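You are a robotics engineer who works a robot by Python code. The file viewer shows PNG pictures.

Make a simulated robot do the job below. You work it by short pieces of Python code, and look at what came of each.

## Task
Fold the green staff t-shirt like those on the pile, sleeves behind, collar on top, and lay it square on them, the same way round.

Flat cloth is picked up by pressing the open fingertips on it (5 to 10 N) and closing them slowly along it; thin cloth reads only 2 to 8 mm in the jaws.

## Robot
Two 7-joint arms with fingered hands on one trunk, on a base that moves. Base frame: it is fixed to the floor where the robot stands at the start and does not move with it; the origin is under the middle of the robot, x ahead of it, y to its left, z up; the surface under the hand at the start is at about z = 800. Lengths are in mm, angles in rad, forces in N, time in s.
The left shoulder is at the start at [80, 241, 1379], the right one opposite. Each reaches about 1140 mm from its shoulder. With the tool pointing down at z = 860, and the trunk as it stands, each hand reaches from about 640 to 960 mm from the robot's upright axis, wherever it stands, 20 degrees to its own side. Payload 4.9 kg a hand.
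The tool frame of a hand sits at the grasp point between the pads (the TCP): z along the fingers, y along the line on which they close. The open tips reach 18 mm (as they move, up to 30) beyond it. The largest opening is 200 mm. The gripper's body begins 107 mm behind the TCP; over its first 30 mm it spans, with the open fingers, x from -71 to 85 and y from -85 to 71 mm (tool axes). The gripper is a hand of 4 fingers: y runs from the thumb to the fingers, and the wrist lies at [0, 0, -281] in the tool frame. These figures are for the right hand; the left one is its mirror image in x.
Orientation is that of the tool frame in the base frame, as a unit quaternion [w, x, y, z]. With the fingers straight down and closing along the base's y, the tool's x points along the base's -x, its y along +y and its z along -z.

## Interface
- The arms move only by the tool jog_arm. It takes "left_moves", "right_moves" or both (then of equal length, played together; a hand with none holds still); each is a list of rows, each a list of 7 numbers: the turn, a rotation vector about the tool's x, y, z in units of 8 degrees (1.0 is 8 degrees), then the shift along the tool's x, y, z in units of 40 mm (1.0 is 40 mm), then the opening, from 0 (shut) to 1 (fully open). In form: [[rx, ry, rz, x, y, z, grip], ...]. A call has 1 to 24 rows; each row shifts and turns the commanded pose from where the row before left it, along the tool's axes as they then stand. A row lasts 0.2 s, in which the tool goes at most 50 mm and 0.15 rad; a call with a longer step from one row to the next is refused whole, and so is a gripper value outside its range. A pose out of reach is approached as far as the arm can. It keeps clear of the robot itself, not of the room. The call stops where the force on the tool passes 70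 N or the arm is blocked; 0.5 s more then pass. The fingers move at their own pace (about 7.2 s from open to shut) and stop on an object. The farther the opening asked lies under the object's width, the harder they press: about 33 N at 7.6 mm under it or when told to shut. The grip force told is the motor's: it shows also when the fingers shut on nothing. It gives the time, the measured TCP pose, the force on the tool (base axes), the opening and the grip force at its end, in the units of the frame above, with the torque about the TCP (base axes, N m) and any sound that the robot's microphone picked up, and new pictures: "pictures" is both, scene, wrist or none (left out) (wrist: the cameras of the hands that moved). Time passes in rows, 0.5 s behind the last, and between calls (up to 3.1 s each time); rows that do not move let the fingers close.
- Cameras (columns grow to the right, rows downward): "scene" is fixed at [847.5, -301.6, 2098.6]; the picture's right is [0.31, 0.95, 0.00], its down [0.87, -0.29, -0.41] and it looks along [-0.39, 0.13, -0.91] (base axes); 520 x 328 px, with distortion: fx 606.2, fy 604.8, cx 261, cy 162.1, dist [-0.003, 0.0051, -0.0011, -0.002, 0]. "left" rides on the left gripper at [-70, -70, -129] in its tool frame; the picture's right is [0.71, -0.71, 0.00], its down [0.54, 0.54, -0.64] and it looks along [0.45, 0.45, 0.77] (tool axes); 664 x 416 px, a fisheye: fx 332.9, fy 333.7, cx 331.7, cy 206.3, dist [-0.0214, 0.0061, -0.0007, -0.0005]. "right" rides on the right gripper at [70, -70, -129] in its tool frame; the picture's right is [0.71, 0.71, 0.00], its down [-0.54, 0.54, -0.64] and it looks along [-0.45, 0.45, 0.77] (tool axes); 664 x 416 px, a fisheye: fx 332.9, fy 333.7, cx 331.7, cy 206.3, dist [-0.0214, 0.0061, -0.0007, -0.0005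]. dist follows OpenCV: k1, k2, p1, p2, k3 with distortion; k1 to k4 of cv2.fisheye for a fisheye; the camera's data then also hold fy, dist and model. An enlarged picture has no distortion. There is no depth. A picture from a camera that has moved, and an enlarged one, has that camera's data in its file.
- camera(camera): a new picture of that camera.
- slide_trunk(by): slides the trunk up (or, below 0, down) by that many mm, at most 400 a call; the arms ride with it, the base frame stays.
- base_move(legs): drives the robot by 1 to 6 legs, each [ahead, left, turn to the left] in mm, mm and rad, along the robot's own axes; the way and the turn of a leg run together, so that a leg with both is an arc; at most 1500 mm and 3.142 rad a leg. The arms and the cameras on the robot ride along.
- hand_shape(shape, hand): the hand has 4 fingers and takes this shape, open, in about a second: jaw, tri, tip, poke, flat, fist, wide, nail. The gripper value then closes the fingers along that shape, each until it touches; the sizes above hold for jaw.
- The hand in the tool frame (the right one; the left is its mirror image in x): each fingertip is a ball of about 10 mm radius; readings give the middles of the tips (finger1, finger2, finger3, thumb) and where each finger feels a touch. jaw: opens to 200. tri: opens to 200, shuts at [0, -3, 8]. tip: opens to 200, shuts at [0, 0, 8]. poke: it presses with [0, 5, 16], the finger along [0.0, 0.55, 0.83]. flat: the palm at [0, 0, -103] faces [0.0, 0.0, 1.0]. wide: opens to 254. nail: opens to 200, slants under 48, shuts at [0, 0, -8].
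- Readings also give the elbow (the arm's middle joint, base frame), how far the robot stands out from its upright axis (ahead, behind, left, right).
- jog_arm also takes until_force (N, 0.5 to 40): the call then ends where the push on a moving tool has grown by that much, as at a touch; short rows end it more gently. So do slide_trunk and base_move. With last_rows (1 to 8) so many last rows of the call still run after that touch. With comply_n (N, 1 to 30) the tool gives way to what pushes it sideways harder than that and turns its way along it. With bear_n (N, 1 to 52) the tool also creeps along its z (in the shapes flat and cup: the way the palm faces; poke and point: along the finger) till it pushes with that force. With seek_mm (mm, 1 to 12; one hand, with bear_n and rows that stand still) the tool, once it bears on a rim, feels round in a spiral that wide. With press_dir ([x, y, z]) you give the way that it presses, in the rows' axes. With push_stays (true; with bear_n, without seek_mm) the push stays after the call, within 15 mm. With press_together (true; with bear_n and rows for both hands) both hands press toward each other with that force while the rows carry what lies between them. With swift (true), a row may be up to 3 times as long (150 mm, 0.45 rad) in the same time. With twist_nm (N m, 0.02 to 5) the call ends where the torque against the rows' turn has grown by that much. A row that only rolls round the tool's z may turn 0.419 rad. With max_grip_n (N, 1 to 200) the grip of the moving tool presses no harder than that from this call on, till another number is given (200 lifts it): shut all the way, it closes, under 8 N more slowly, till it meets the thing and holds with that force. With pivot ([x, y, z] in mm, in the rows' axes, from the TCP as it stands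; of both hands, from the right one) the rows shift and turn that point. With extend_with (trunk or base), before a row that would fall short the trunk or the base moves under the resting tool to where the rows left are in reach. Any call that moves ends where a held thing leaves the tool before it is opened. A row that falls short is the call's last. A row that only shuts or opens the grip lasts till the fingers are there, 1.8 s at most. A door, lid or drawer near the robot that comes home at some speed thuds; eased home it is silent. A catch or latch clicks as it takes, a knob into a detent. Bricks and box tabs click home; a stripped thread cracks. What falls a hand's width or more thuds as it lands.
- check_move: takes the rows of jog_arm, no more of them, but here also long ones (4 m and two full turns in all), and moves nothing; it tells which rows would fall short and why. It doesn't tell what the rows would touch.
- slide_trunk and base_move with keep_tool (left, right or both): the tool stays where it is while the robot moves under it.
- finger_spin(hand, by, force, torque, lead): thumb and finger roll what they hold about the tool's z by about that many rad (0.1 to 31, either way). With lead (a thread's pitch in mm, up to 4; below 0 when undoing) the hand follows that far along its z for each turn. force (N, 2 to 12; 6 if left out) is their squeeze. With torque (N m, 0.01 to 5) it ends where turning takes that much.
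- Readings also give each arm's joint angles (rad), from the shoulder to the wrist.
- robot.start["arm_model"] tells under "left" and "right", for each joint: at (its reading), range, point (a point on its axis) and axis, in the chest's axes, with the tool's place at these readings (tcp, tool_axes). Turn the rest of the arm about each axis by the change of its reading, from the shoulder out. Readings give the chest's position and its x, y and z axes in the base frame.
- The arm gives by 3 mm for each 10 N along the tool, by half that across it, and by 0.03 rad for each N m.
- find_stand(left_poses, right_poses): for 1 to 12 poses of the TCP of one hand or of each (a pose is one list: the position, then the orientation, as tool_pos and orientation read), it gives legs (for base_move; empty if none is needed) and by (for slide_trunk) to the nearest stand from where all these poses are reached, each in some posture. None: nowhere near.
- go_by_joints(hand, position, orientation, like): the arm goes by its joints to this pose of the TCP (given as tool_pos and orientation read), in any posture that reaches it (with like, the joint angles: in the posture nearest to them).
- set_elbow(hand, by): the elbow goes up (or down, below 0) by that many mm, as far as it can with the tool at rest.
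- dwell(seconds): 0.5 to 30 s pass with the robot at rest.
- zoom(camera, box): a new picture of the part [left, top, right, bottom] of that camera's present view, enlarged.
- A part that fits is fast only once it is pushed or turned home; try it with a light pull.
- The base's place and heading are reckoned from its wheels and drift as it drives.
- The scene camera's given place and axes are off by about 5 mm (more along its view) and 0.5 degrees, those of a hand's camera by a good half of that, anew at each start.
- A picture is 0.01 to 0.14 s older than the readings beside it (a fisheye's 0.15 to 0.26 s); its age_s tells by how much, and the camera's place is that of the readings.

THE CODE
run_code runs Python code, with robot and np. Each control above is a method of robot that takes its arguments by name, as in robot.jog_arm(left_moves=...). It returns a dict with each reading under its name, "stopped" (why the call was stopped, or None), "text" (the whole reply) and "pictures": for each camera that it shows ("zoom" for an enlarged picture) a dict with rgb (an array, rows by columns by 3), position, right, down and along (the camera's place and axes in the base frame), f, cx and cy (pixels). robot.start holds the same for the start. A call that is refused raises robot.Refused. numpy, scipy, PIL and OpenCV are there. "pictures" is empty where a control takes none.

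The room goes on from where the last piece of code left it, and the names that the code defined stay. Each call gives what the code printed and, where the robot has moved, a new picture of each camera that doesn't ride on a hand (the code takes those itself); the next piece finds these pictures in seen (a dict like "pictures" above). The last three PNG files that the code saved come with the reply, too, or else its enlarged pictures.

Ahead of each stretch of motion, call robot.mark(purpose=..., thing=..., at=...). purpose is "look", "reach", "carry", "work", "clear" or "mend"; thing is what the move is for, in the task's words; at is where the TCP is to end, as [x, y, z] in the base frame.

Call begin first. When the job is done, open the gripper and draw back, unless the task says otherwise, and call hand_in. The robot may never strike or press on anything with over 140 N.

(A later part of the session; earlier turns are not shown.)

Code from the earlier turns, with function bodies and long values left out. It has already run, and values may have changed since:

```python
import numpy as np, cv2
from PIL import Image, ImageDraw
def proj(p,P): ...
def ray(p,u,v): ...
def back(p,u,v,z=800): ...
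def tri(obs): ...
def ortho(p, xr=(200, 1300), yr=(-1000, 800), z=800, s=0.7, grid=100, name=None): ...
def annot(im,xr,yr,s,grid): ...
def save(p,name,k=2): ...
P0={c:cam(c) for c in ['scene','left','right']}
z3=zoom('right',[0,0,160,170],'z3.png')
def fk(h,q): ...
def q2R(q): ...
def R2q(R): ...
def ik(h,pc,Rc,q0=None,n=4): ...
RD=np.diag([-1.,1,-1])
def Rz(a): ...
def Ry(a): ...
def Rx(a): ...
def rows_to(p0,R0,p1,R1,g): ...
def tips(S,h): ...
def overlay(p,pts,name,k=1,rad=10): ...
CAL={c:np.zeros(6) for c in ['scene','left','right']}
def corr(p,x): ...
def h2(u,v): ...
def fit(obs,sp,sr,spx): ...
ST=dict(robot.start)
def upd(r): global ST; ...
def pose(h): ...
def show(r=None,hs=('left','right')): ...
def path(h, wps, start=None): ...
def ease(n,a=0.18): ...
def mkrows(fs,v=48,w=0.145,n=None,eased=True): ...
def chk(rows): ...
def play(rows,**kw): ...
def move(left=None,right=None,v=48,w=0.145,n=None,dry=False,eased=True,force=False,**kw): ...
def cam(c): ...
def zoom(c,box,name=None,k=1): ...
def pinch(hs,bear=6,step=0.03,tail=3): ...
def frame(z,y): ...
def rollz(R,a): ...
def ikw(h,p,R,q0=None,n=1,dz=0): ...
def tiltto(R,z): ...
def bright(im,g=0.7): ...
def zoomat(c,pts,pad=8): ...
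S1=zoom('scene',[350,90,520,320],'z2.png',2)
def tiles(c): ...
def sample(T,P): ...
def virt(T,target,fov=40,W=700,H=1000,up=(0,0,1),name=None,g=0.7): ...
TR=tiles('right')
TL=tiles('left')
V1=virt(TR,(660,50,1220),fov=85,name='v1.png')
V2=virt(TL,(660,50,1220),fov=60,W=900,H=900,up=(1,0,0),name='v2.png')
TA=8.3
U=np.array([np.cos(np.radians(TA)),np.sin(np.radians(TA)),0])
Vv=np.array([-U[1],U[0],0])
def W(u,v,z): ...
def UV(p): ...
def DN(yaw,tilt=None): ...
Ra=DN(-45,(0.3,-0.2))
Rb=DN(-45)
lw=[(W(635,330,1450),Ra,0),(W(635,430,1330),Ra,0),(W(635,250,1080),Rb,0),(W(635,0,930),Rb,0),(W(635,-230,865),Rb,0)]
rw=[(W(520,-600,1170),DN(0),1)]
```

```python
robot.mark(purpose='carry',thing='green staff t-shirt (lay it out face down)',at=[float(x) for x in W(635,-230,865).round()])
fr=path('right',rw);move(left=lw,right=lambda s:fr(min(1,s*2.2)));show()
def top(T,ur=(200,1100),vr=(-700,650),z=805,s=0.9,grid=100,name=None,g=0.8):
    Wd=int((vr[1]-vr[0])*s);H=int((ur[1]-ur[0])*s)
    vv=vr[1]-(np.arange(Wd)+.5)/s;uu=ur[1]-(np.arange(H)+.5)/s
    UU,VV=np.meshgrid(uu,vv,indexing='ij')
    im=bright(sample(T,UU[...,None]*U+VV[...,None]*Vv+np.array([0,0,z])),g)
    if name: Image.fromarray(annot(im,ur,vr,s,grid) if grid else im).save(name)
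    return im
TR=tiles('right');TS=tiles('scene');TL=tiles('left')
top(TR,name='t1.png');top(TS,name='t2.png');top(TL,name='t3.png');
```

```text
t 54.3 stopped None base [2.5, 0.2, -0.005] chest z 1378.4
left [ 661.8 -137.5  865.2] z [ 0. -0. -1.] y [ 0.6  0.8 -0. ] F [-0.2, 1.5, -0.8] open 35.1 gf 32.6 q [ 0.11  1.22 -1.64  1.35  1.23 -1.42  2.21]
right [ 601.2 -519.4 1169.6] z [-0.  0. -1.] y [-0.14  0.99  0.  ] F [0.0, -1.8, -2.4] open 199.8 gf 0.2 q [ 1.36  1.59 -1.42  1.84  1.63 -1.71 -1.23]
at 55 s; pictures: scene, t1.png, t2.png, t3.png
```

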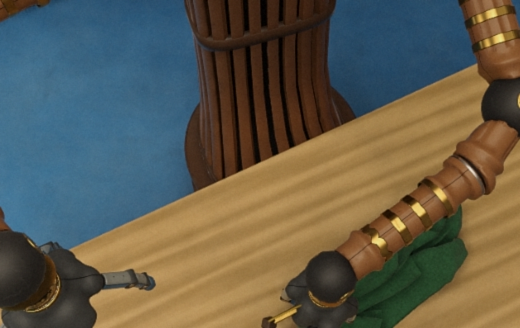

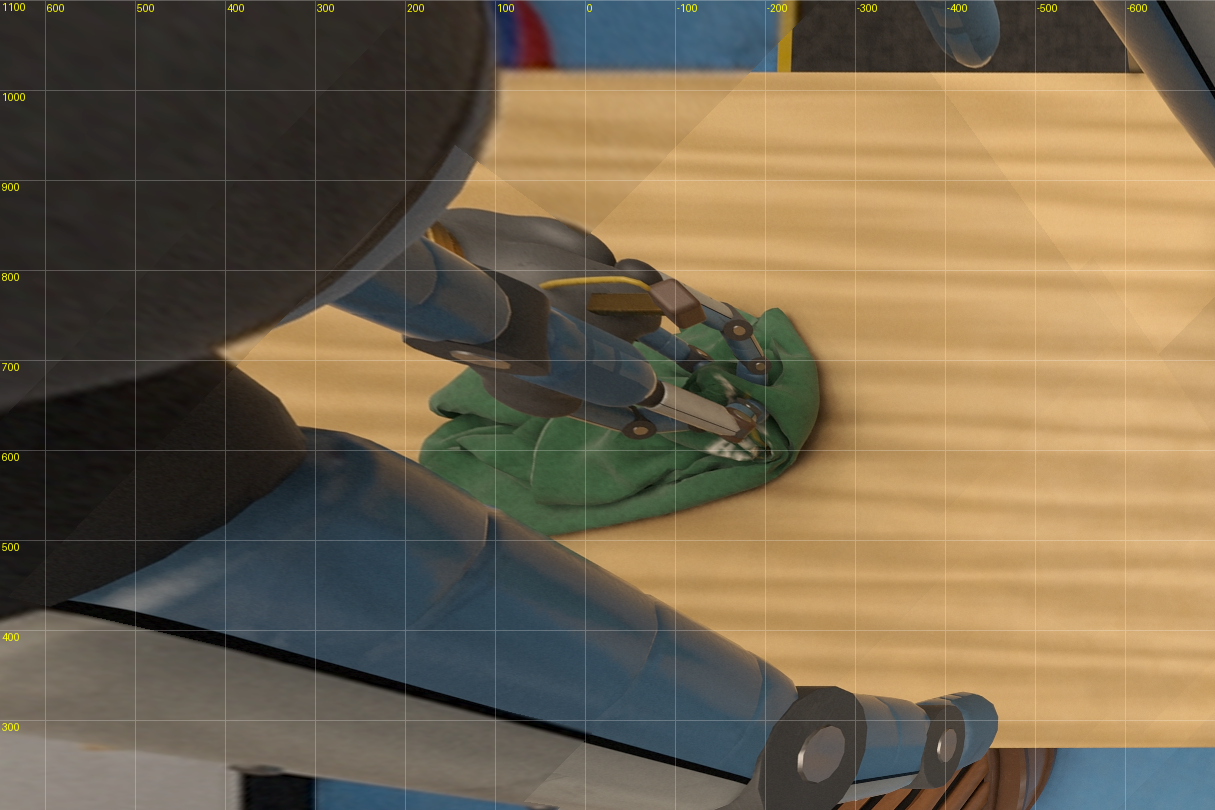

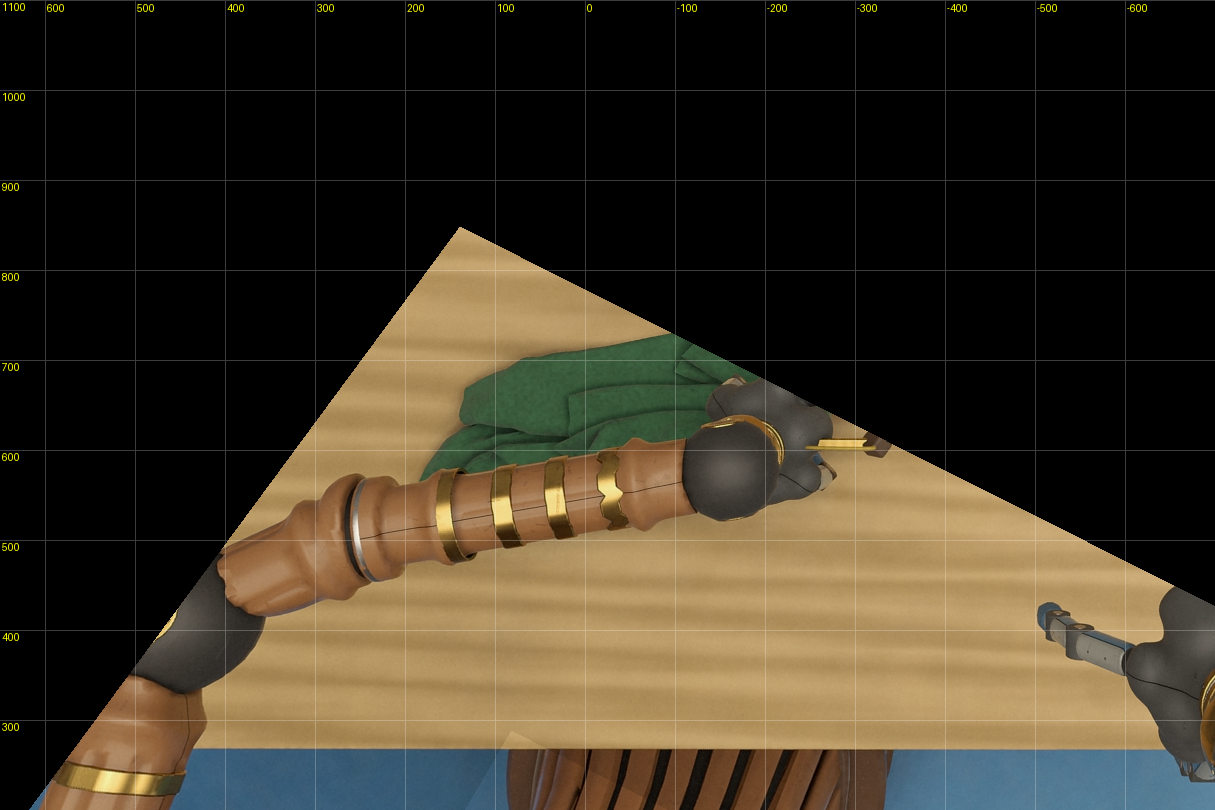

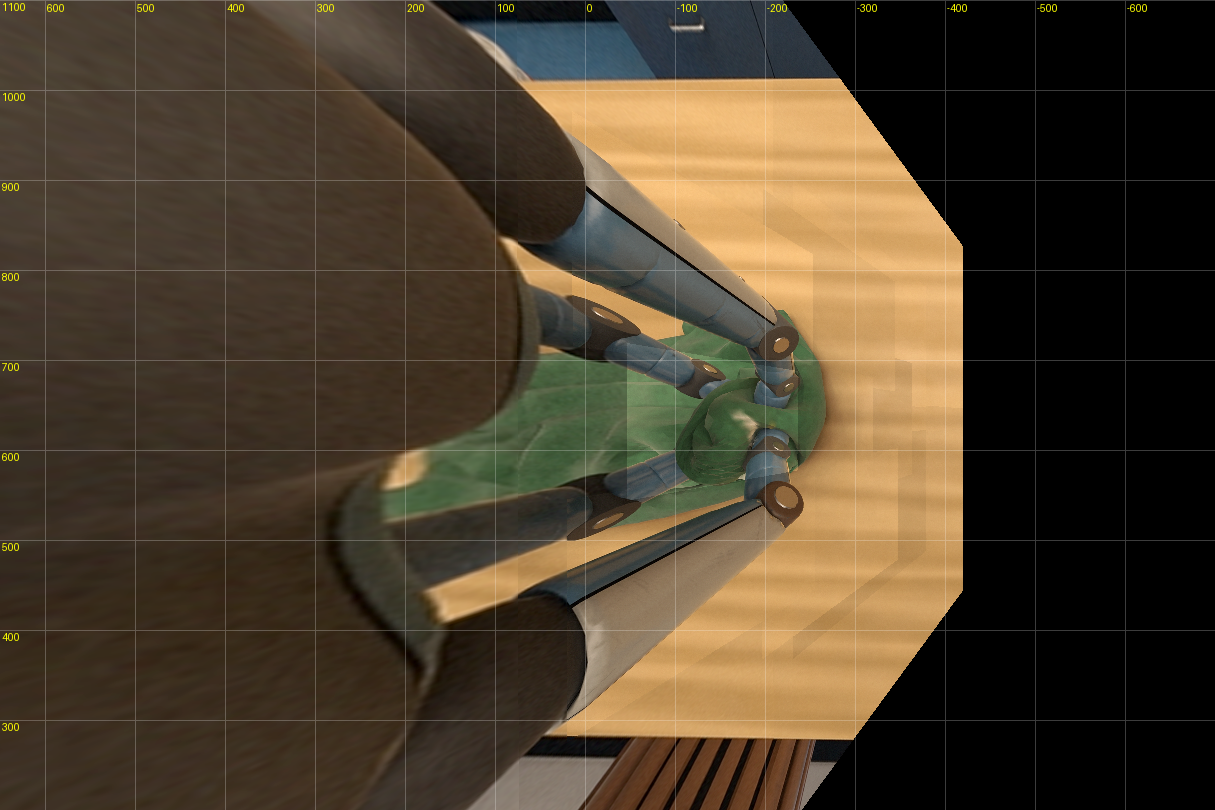

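```python
zz=zoomat('right',[W(500,230,800),W(770,-270,800),W(540,-270,800),W(720,150,820)]);save(bright(zz['rgb']),'z1.png',1.5)
V1=virt([zz],W(620,-80,830),fov=32,W=1100,H=800,name='v1.png')
zz=zoomat('scene',[W(520,230,800),W(740,150,800),W(720,-120,800)]);save(bright(zz['rgb']),'z2.png',2)
```

```text
at 55 s; pictures: z1.png, v1.png, z2.png
```

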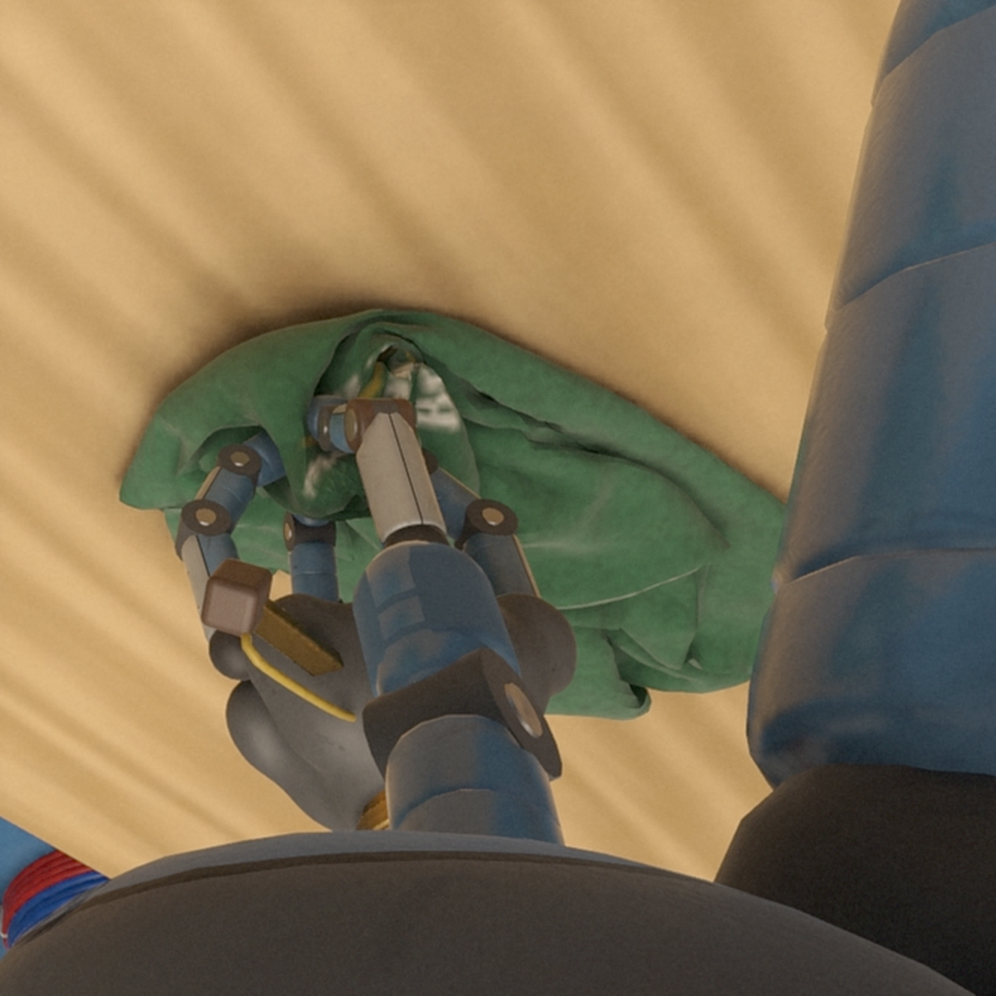

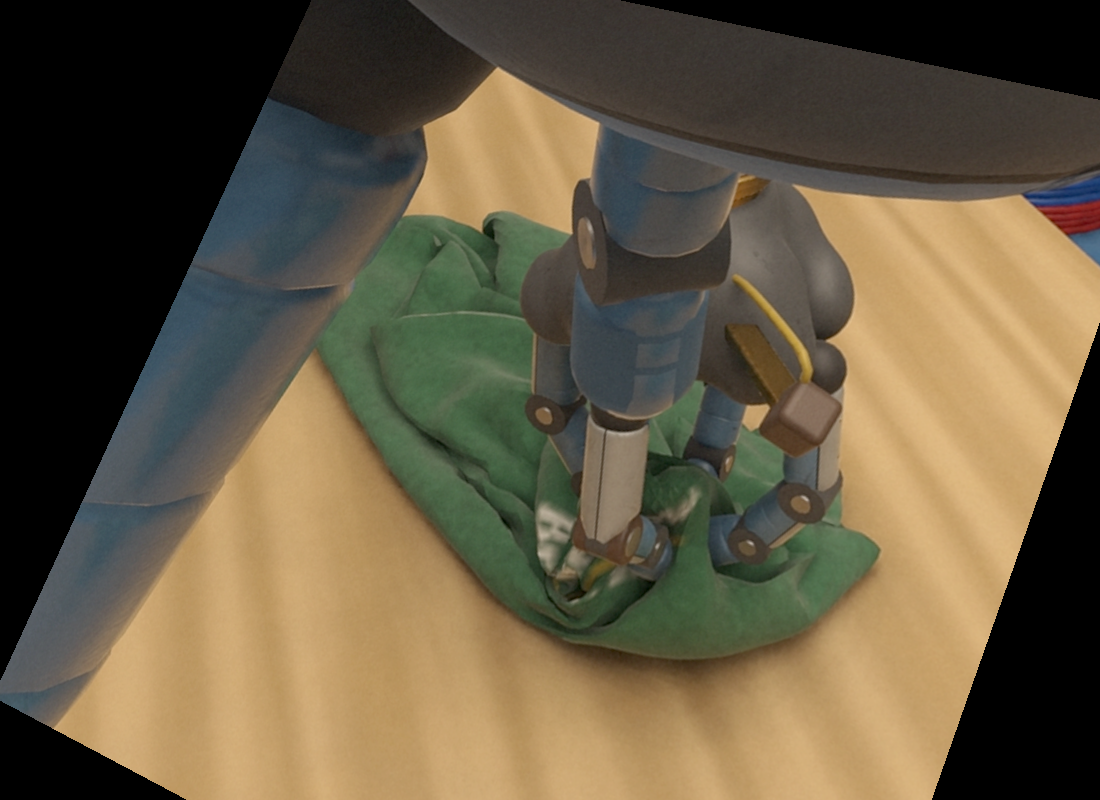

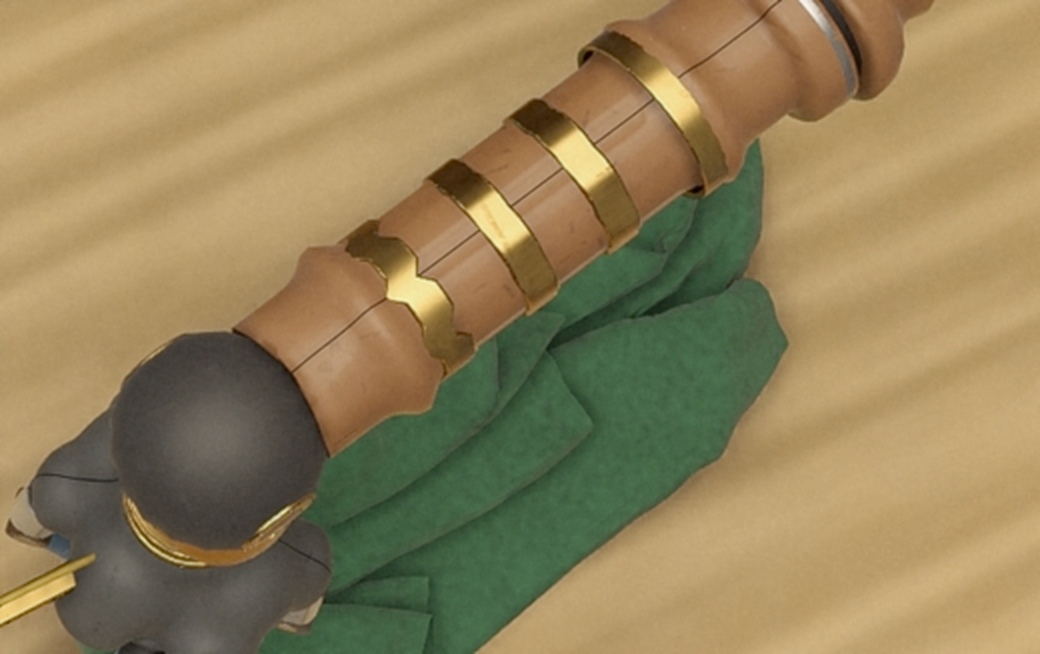

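```python
robot.mark(purpose='clear',thing='green staff t-shirt',at=[float(x) for x in W(635,40,1180).round()])
play({'left':[[0,0,0,0,0,0,0.42]]})
move(left=[(W(635,-235,960),None,0.42),(W(635,40,1180),DN(-45),0.42)],v=40);show(hs=['left'])
TL=tiles('left');top(TL,ur=(400,900),vr=(-400,350),z=820,s=1.7,grid=50,name='t1.png')
zz=zoomat('right',[W(500,230,800),W(770,-270,800),W(540,-270,800),W(720,150,820)])
V1=virt([zz],W(620,-80,830),fov=30,W=1100,H=800,name='v1.png')
S1=zoomat('scene',[W(480,260,800),W(740,150,800),W(720,-270,800),W(520,-270,800)]);save(bright(S1['rgb']),'z2.png',2)
```

```text
t 61.0 stopped None base [2.5, 0.2, -0.005] chest z 1378.0
left [ 622.7  131.1 1181. ] z [ 0.  0. -1.] y [0.6 0.8 0. ] F [-1.1, 0.6, -1.8] open 84.4 gf 0.1 q [ 0.72  1.62 -1.41  1.94  1.67 -1.7   2.16]
at 61 s; pictures: scene, t1.png, v1.png, z2.png
```

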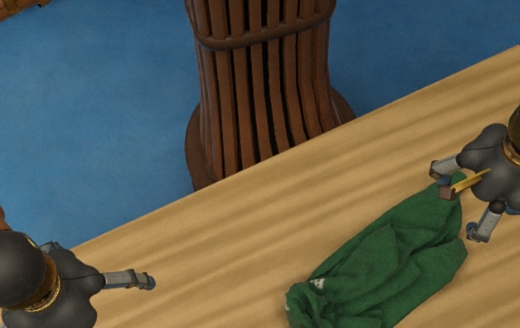

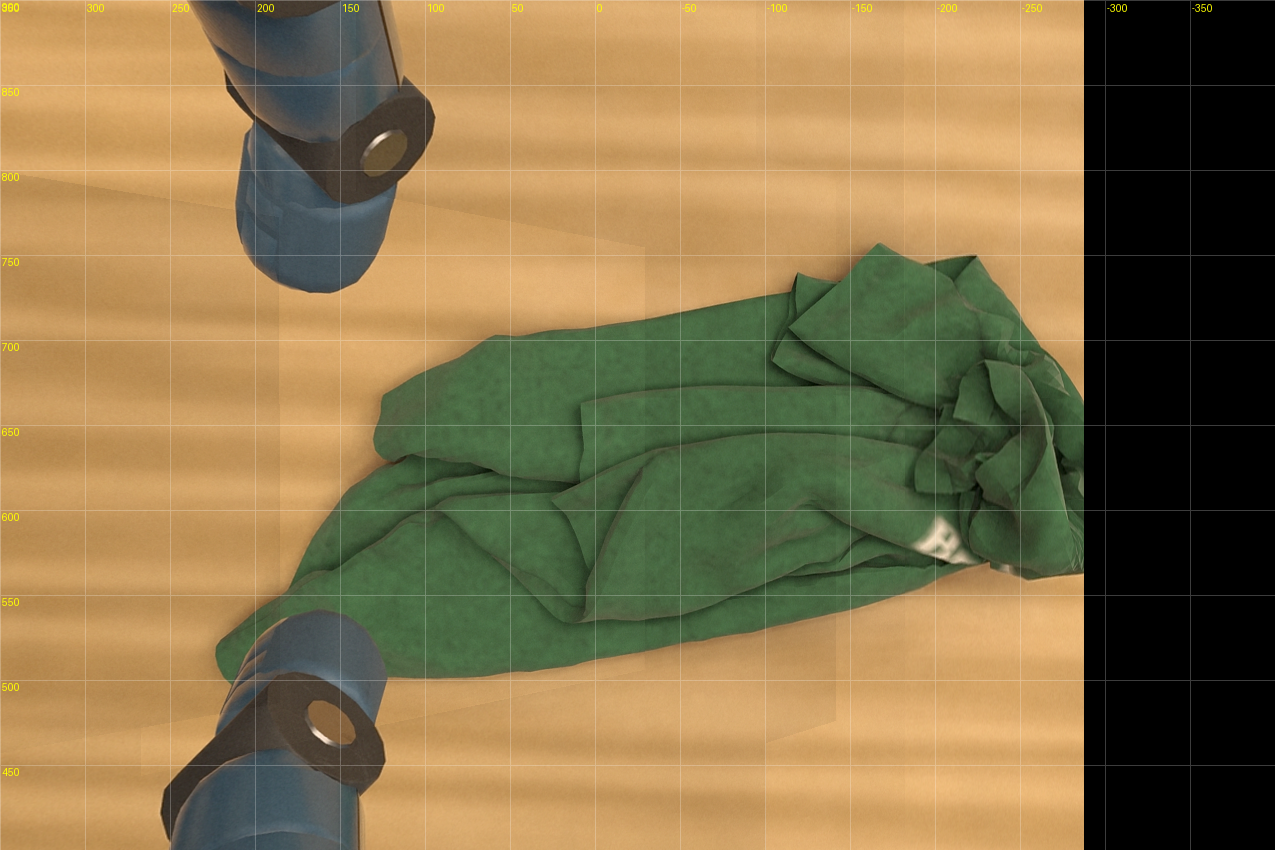

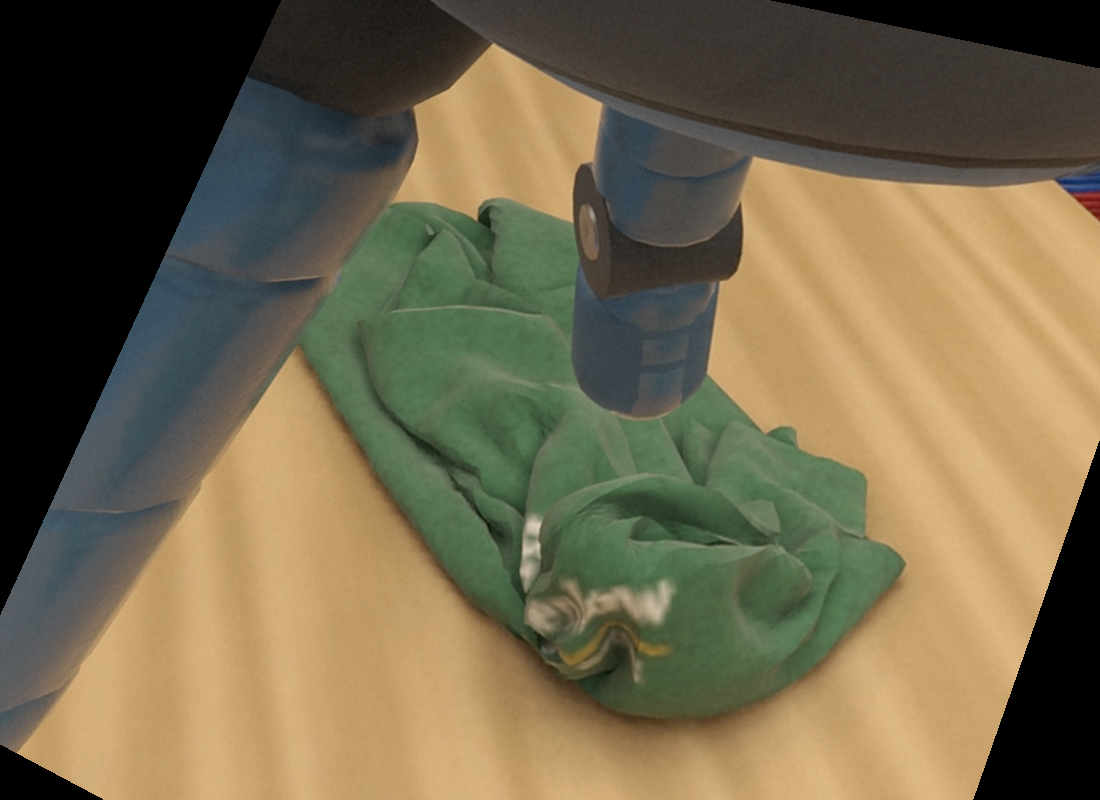

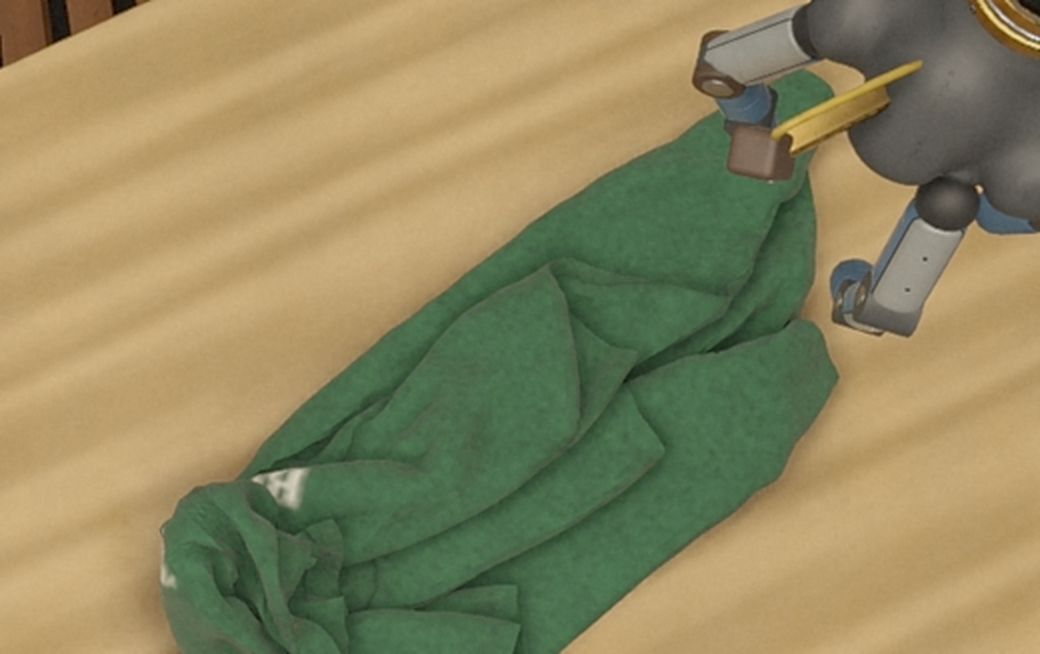

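```python
def enh(im,lo=25,hi=125):
    g=im[...,1].astype(float);m=(im[...,1]>im[...,0]*1.15)&(im[...,1]>im[...,2]*1.15)
    if m.sum()>100: lo,hi=np.percentile(g[m],[0.5,99.8])
    gg=np.clip((g-lo)/(hi-lo),0,1)*255
    out=im.copy();out[m]=np.stack([gg*.75,gg,gg*.75],-1)[m].astype(np.uint8);return out
zh=zoomat('left',[W(480,240,810),W(730,240,810),W(730,-20,810),W(480,-20,810)],pad=0)
im=top([zh],ur=(460,760),vr=(-60,260),z=815,s=3.2,grid=0);Image.fromarray(annot(enh(im),(460,760),(-60,260),3.2,50)).save('t1.png')
im=top(TL,ur=(520,800),vr=(-300,20),z=830,s=3.2,grid=0);Image.fromarray(annot(enh(im),(520,800),(-300,20),3.2,50)).save('t2.png')
TR=tiles('right')
top(TR,ur=(450,1050),vr=(-1200,-650),z=845,s=1.5,grid=50,name='t3.png');
```

```text
at 61 s; pictures: t1.png, t2.png, t3.png
```

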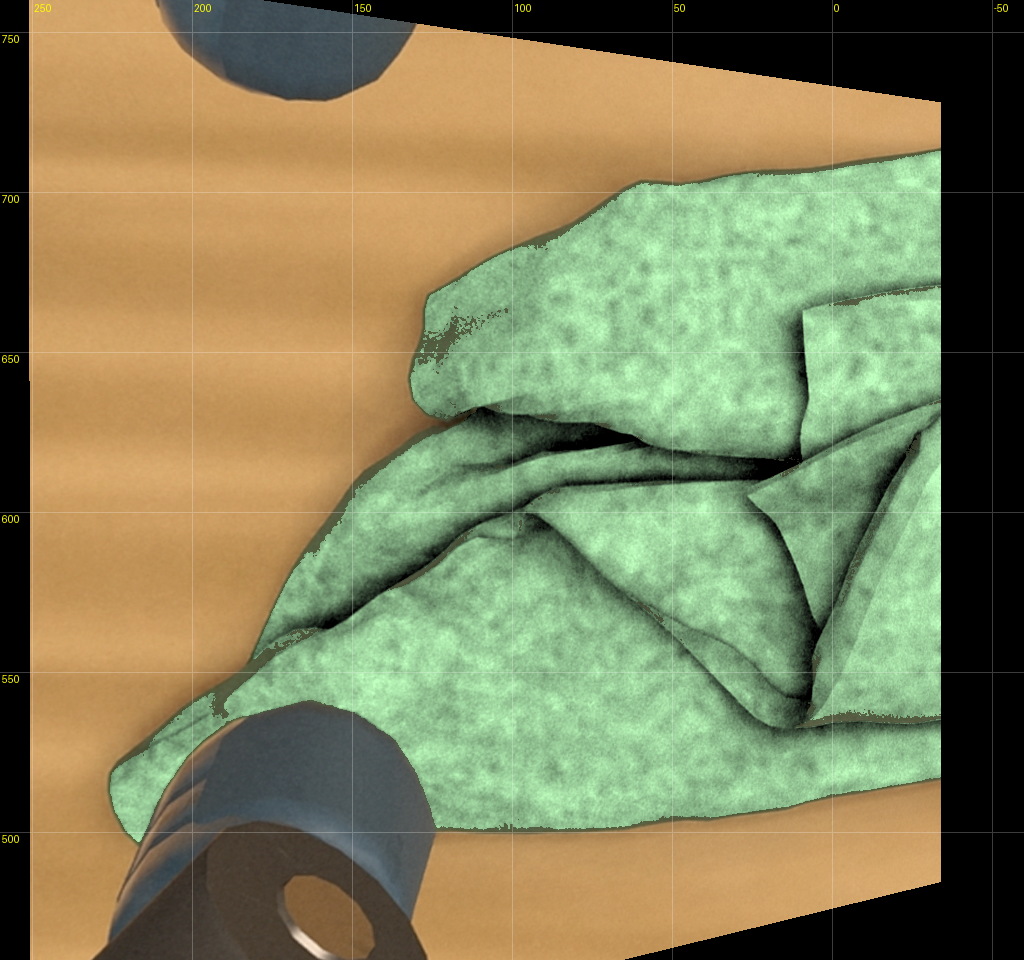

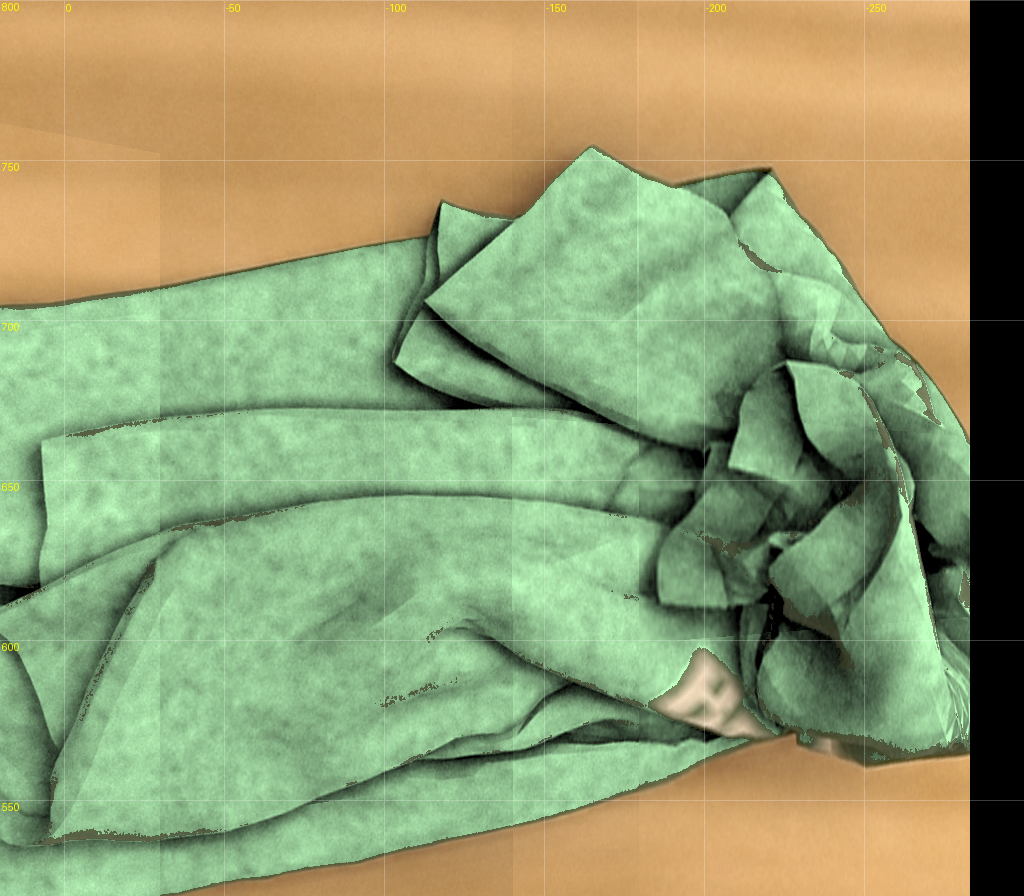

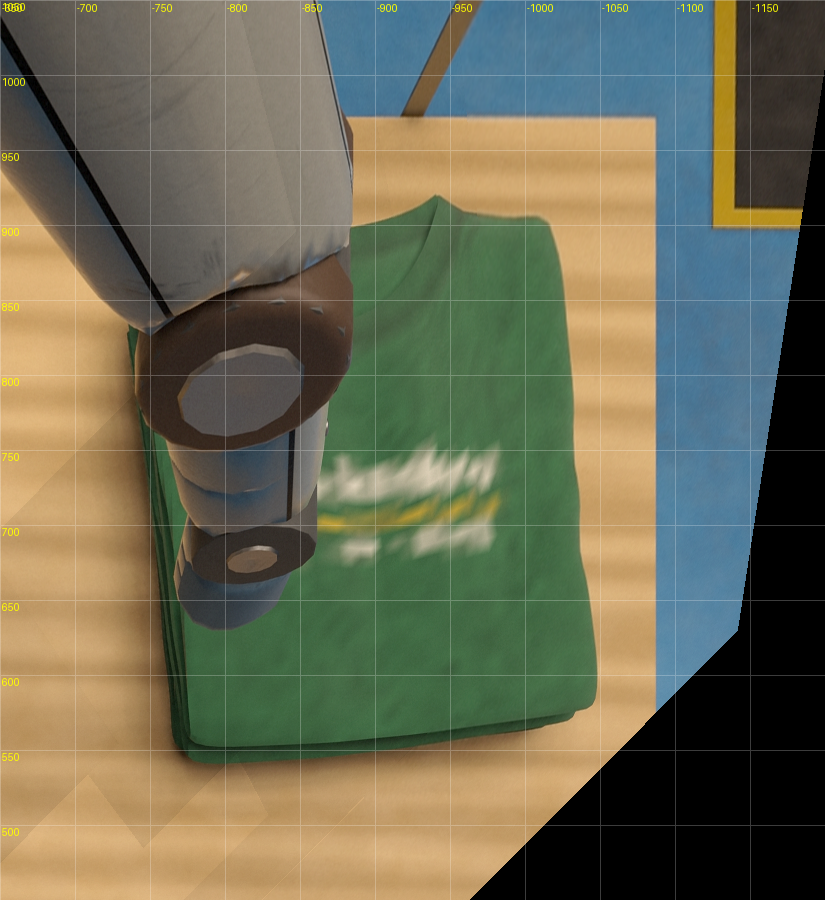

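```python
Z3=corr(z3,CAL['right'])
def viaTop(T,u,v,z):
    p=T[0];uv=proj(p,W(u,v,z));return (p,uv[0],uv[1])
for nm,a_,b_ in [('collarR',(920,-941),(170,575)),('nearL',(556,-777),(315,376)),('farR',(903,-1013),(75,527)),('yellowR',(712,-983),(52,375))]:
    X,res=tri([viaTop(TR,*a_,845),(Z3,*b_)]);print(nm,UV(X),np.round(res,1))
for nm,a_,z_,b_ in [('near sl corner A',(534,5),830,(552,266)),('near sl B',(663,8),830,(663,453)),('near sl C',(598,93),815,(728,297)),('far sl',(688,-103),830,(517,588)),('far sl2',(706,-113),830,(519,627))]:
    X,res=tri([viaTop(TL,*a_,z_),(S1,b_[0]/2,b_[1]/2)]);print(nm,UV(X),np.round(res,1))
```

```text
collarR [ 926.9 -945.   838.7] [0.3 0.3]
nearL [ 555.2 -773.7  856. ] [1.8 1.8]
farR [  893.4 -1005.    855.9] [0.7 0.7]
yellowR [ 708.9 -977.7  852.4] [1. 1.]
near sl corner A [541.8   1.5 855.7] [2.4 2.4]
near sl B [663.    8.2 828.7] [0.1 0.1]
near sl C [601.4  87.4 837.9] [2.3 2.3]
far sl [ 689.7 -103.7  819.2] [0.7 0.7]
far sl2 [ 708.4 -113.8  818.6] [0.9 0.9]
at 61 s; pictures: none, as the robot has not moved
```

```python
RN=DN(0)
RL2=DN(-45,(0.15,-0.6))
print(ikw('right',W(515,200,960),RN),ikw('left',W(740,470,1170),RL2))
robot.mark(purpose='reach',thing='green staff t-shirt (near hem corner)',at=[float(x) for x in W(515,200,822).round()])
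fl=path('left',[(W(740,470,1170),RL2,0.42)])
move(left=lambda s:fl(min(1,s*1.6)),right=[(W(510,-100,1080),RN,0.35),(W(512,195,950),RN,0.35)],n=24);show()
TR=tiles('right');TL=tiles('left')
top(TR,ur=(400,760),vr=(-50,330),z=812,s=2.6,grid=50,name='t1.png')
top(TL,ur=(400,800),vr=(-100,330),z=812,s=2.3,grid=50,name='t2.png');
```

```text
(np.float64(0.0), array([-0.14,  1.28, -1.56,  1.57,  1.28, -1.58, -0.01]), 0.43) (np.float64(0.0), array([ 1.31,  1.26, -1.08,  1.42,  1.69, -1.75,  1.03]), 0.26)
t 66.9 stopped None base [2.5, 0.2, -0.005] chest z 1379.4
left [ 664.2  572.2 1169.3] z [ 0.2  -0.49 -0.85] y [ 0.63  0.73 -0.27] F [-1.5, 1.4, -1.4] open 84.4 gf 0.1 q [ 1.36  1.35 -1.21  1.45  1.8  -1.65  1.03]
right [478.3 267.1 949.2] z [ 0.  0. -1.] y [-0.15  0.99  0.  ] F [-1.3, -3.0, 0.0] open 70.3 gf 0.0 q [-0.12  1.35 -1.67  1.61  1.34 -1.48  0.04]
at 67 s; pictures: scene, t1.png, t2.png
```

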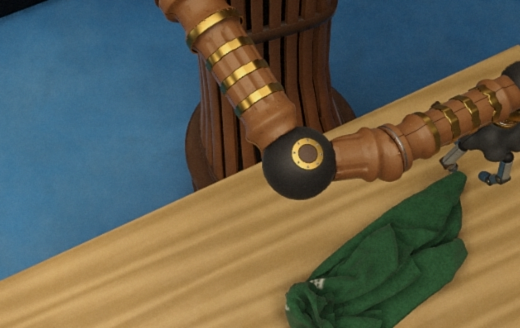

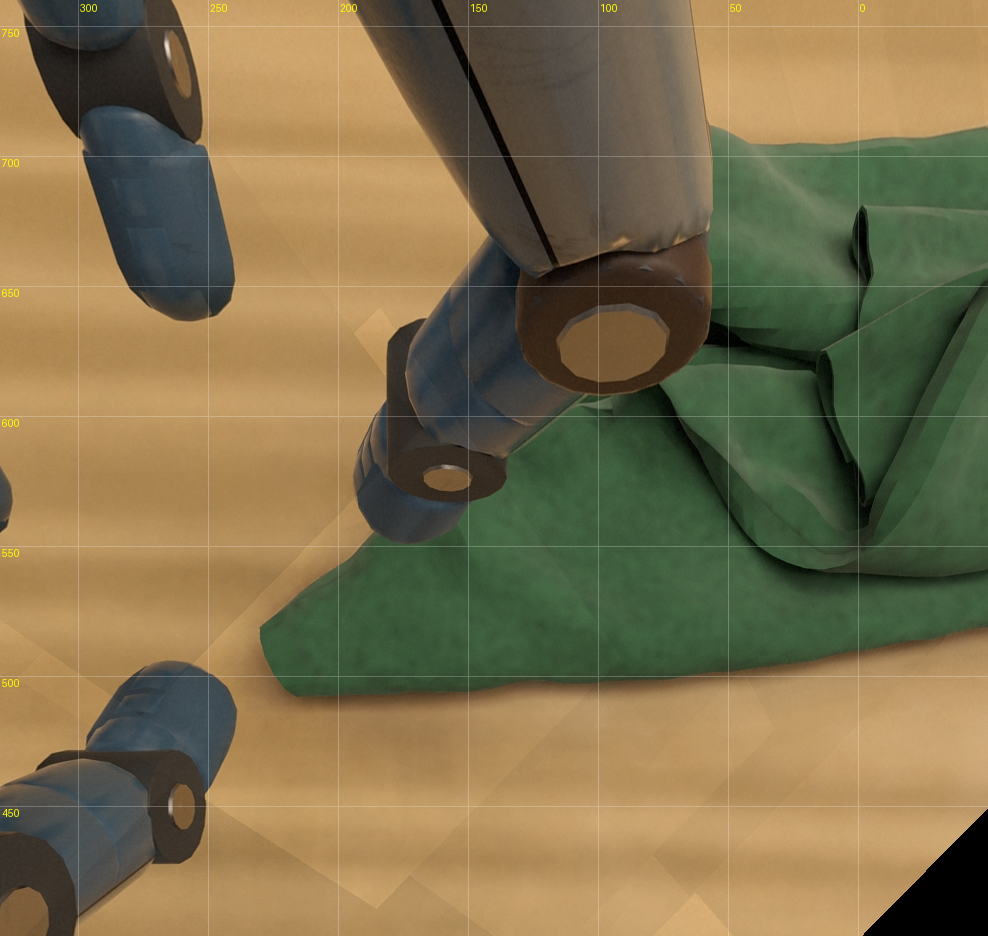

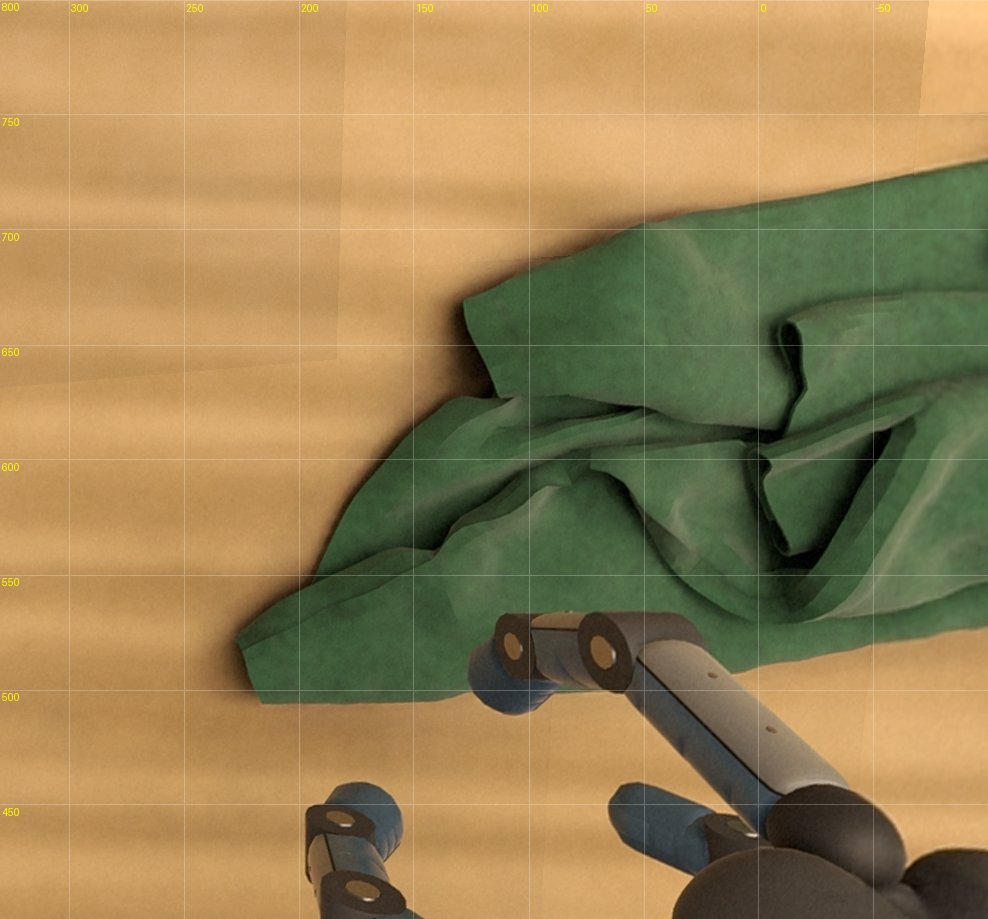

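```python
za=zoomat('left',[W(480,240,810),W(580,240,810),W(580,120,810),W(480,120,810)],pad=0)
virt([za],W(530,190,812),fov=12,W=1000,H=800,name='v1.png',g=0.55)
zb=zoomat('left',[W(600,160,810),W(720,160,810),W(720,40,810),W(600,40,810)],pad=0)
virt([zb],W(655,110,815),fov=13,W=1000,H=800,name='v2.png',g=0.55)
zc=zoomat('right',[W(480,240,810),W(560,240,810),W(560,120,810),W(480,120,810)],pad=0)
virt([zc],W(515,190,812),fov=24,W=1000,H=800,up=U,name='v3.png',g=0.55);
```

```text
at 67 s; pictures: v1.png, v2.png, v3.png
```

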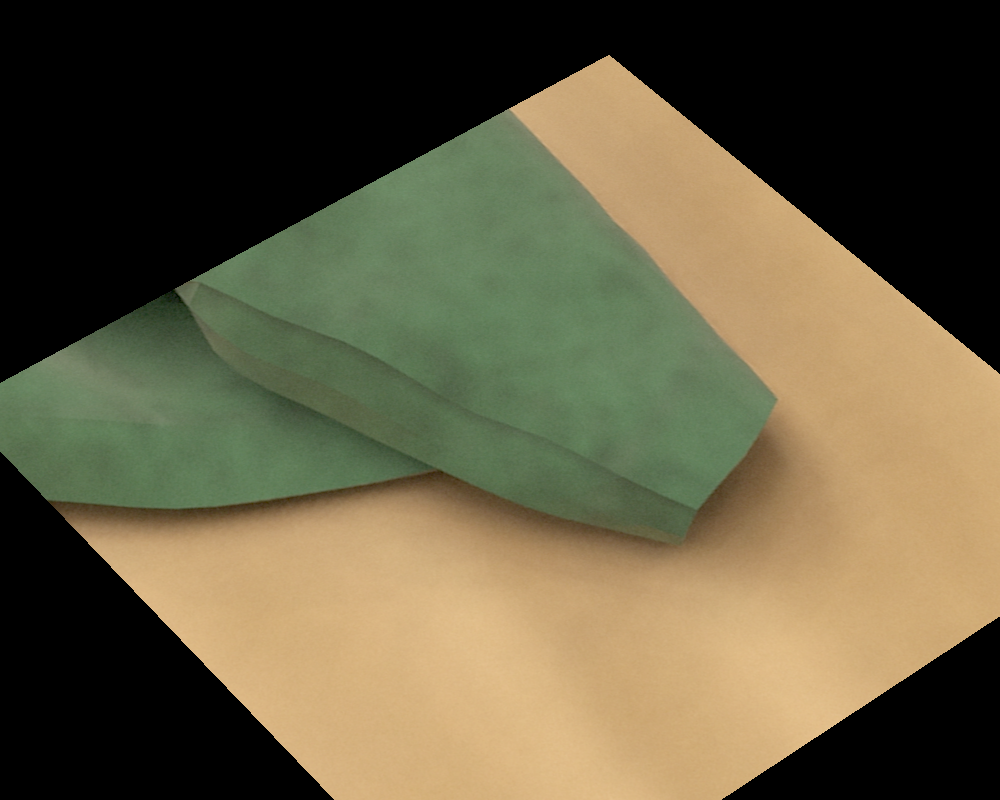

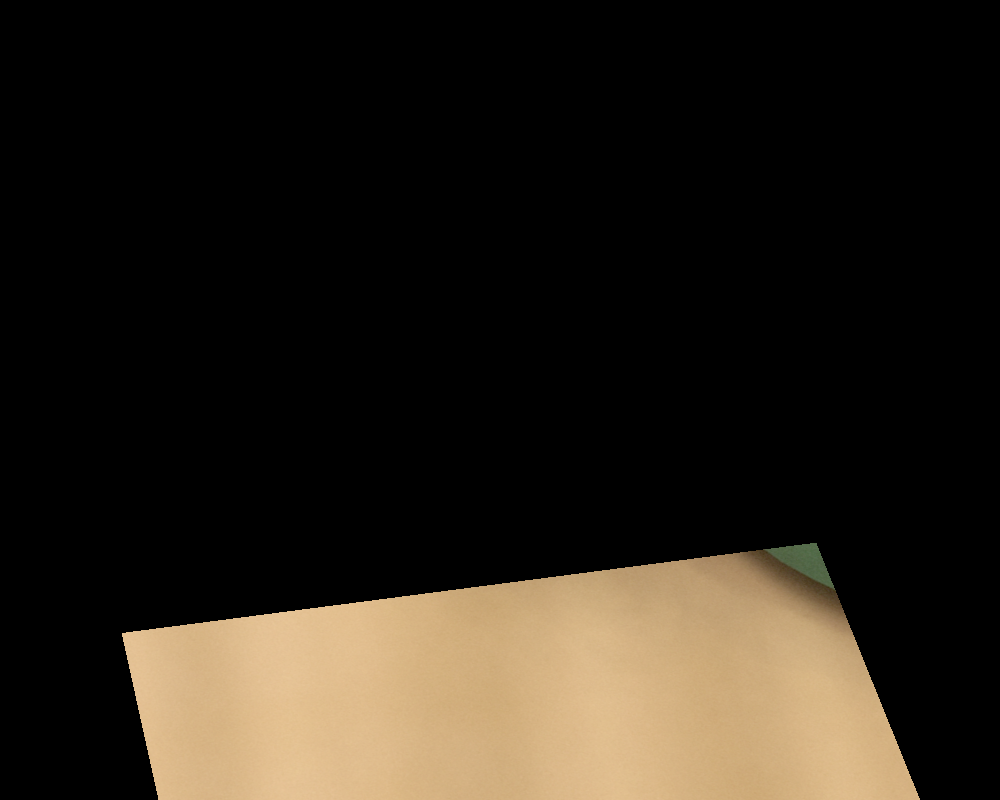

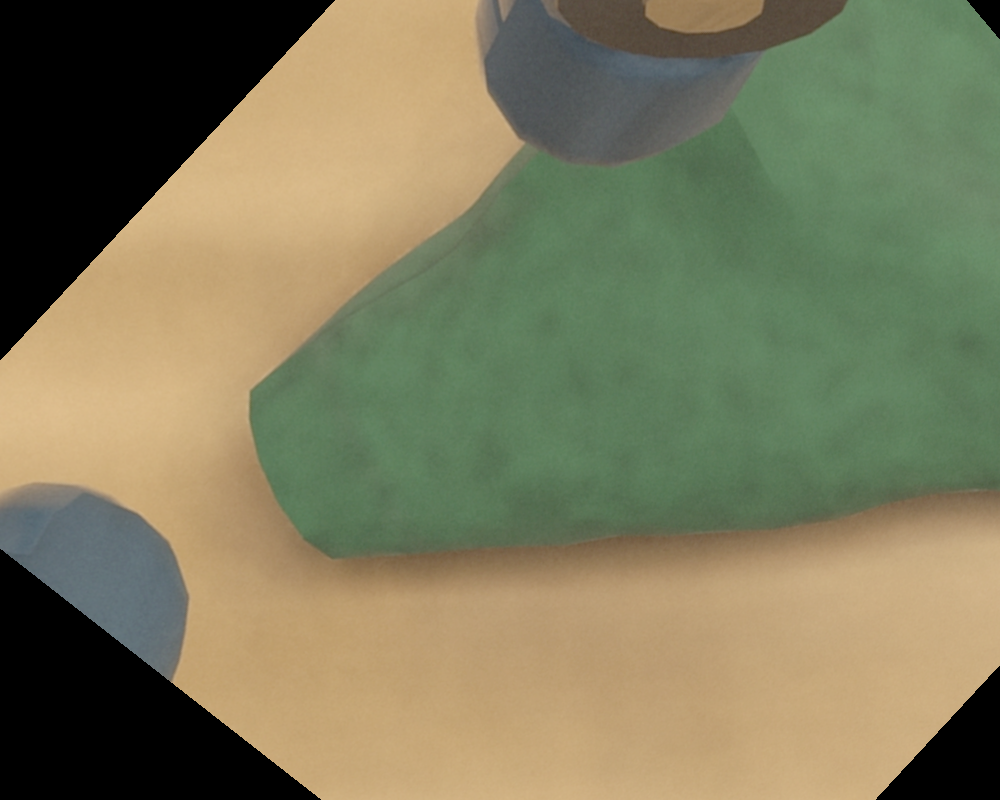

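```python
RN=DN(-45)
move(right=[(W(518,196,880),RN,0.27),(W(518,196,838),RN,0.27)],v=25)
r=move(right=[(W(518,196,808),RN,0.27)],v=4,eased=False,until_force=6);show(hs=['right'])
a1=cam('right')
r=pinch(['right'],bear=7);show(hs=['right']);print(ST['right_fingertips'])
a2=cam('right');Image.fromarray(bright(np.vstack([a1['rgb'],a2['rgb']]))).resize((996,1248)).save('r.png')
za=zoomat('left',[W(470,250,810),W(580,250,810),W(580,120,810),W(470,120,810)],pad=0)
virt([za],W(520,195,822),fov=14,W=1000,H=800,name='v1.png',g=0.6);
```

```text
STOPPED stopped in row 6 (right hand): the force on the tool changed by as much as was asked; the commanded pose now lies on the row's line, as far along as the tool got
t 71.3 stopped stopped in row 6 (right hand): the force on the tool changed by as much as was asked; the commanded pose now lies on the row's line, as far along as the tool got base [2.5, 0.2, -0.005] chest z 1378.5
right [484.4 267.9 823.1] z [ 0. -0. -1.] y [0.6 0.8 0. ] F [-0.9, -2.8, 0.6] open 53.6 gf 0.0 q [-0.15  1.17 -1.72  1.45  1.18 -1.38  0.74]
t 76.3 stopped None base [2.5, 0.2, -0.005] chest z 1378.6
right [484.5 268.4 816.4] z [ 0. -0. -1.] y [0.6 0.8 0. ] F [-2.6, -3.2, 6.5] open 30.0 gf 33.1 q [-0.15  1.16 -1.72  1.44  1.17 -1.38  0.73]
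[[13.0, 0.0, 2.6], [-0.1, 12.8, 1.5], [-12.5, -1.1, 2.2], [-0.2, -15.0, 2.4]]
at 76 s; pictures: scene, r.png, v1.png
```

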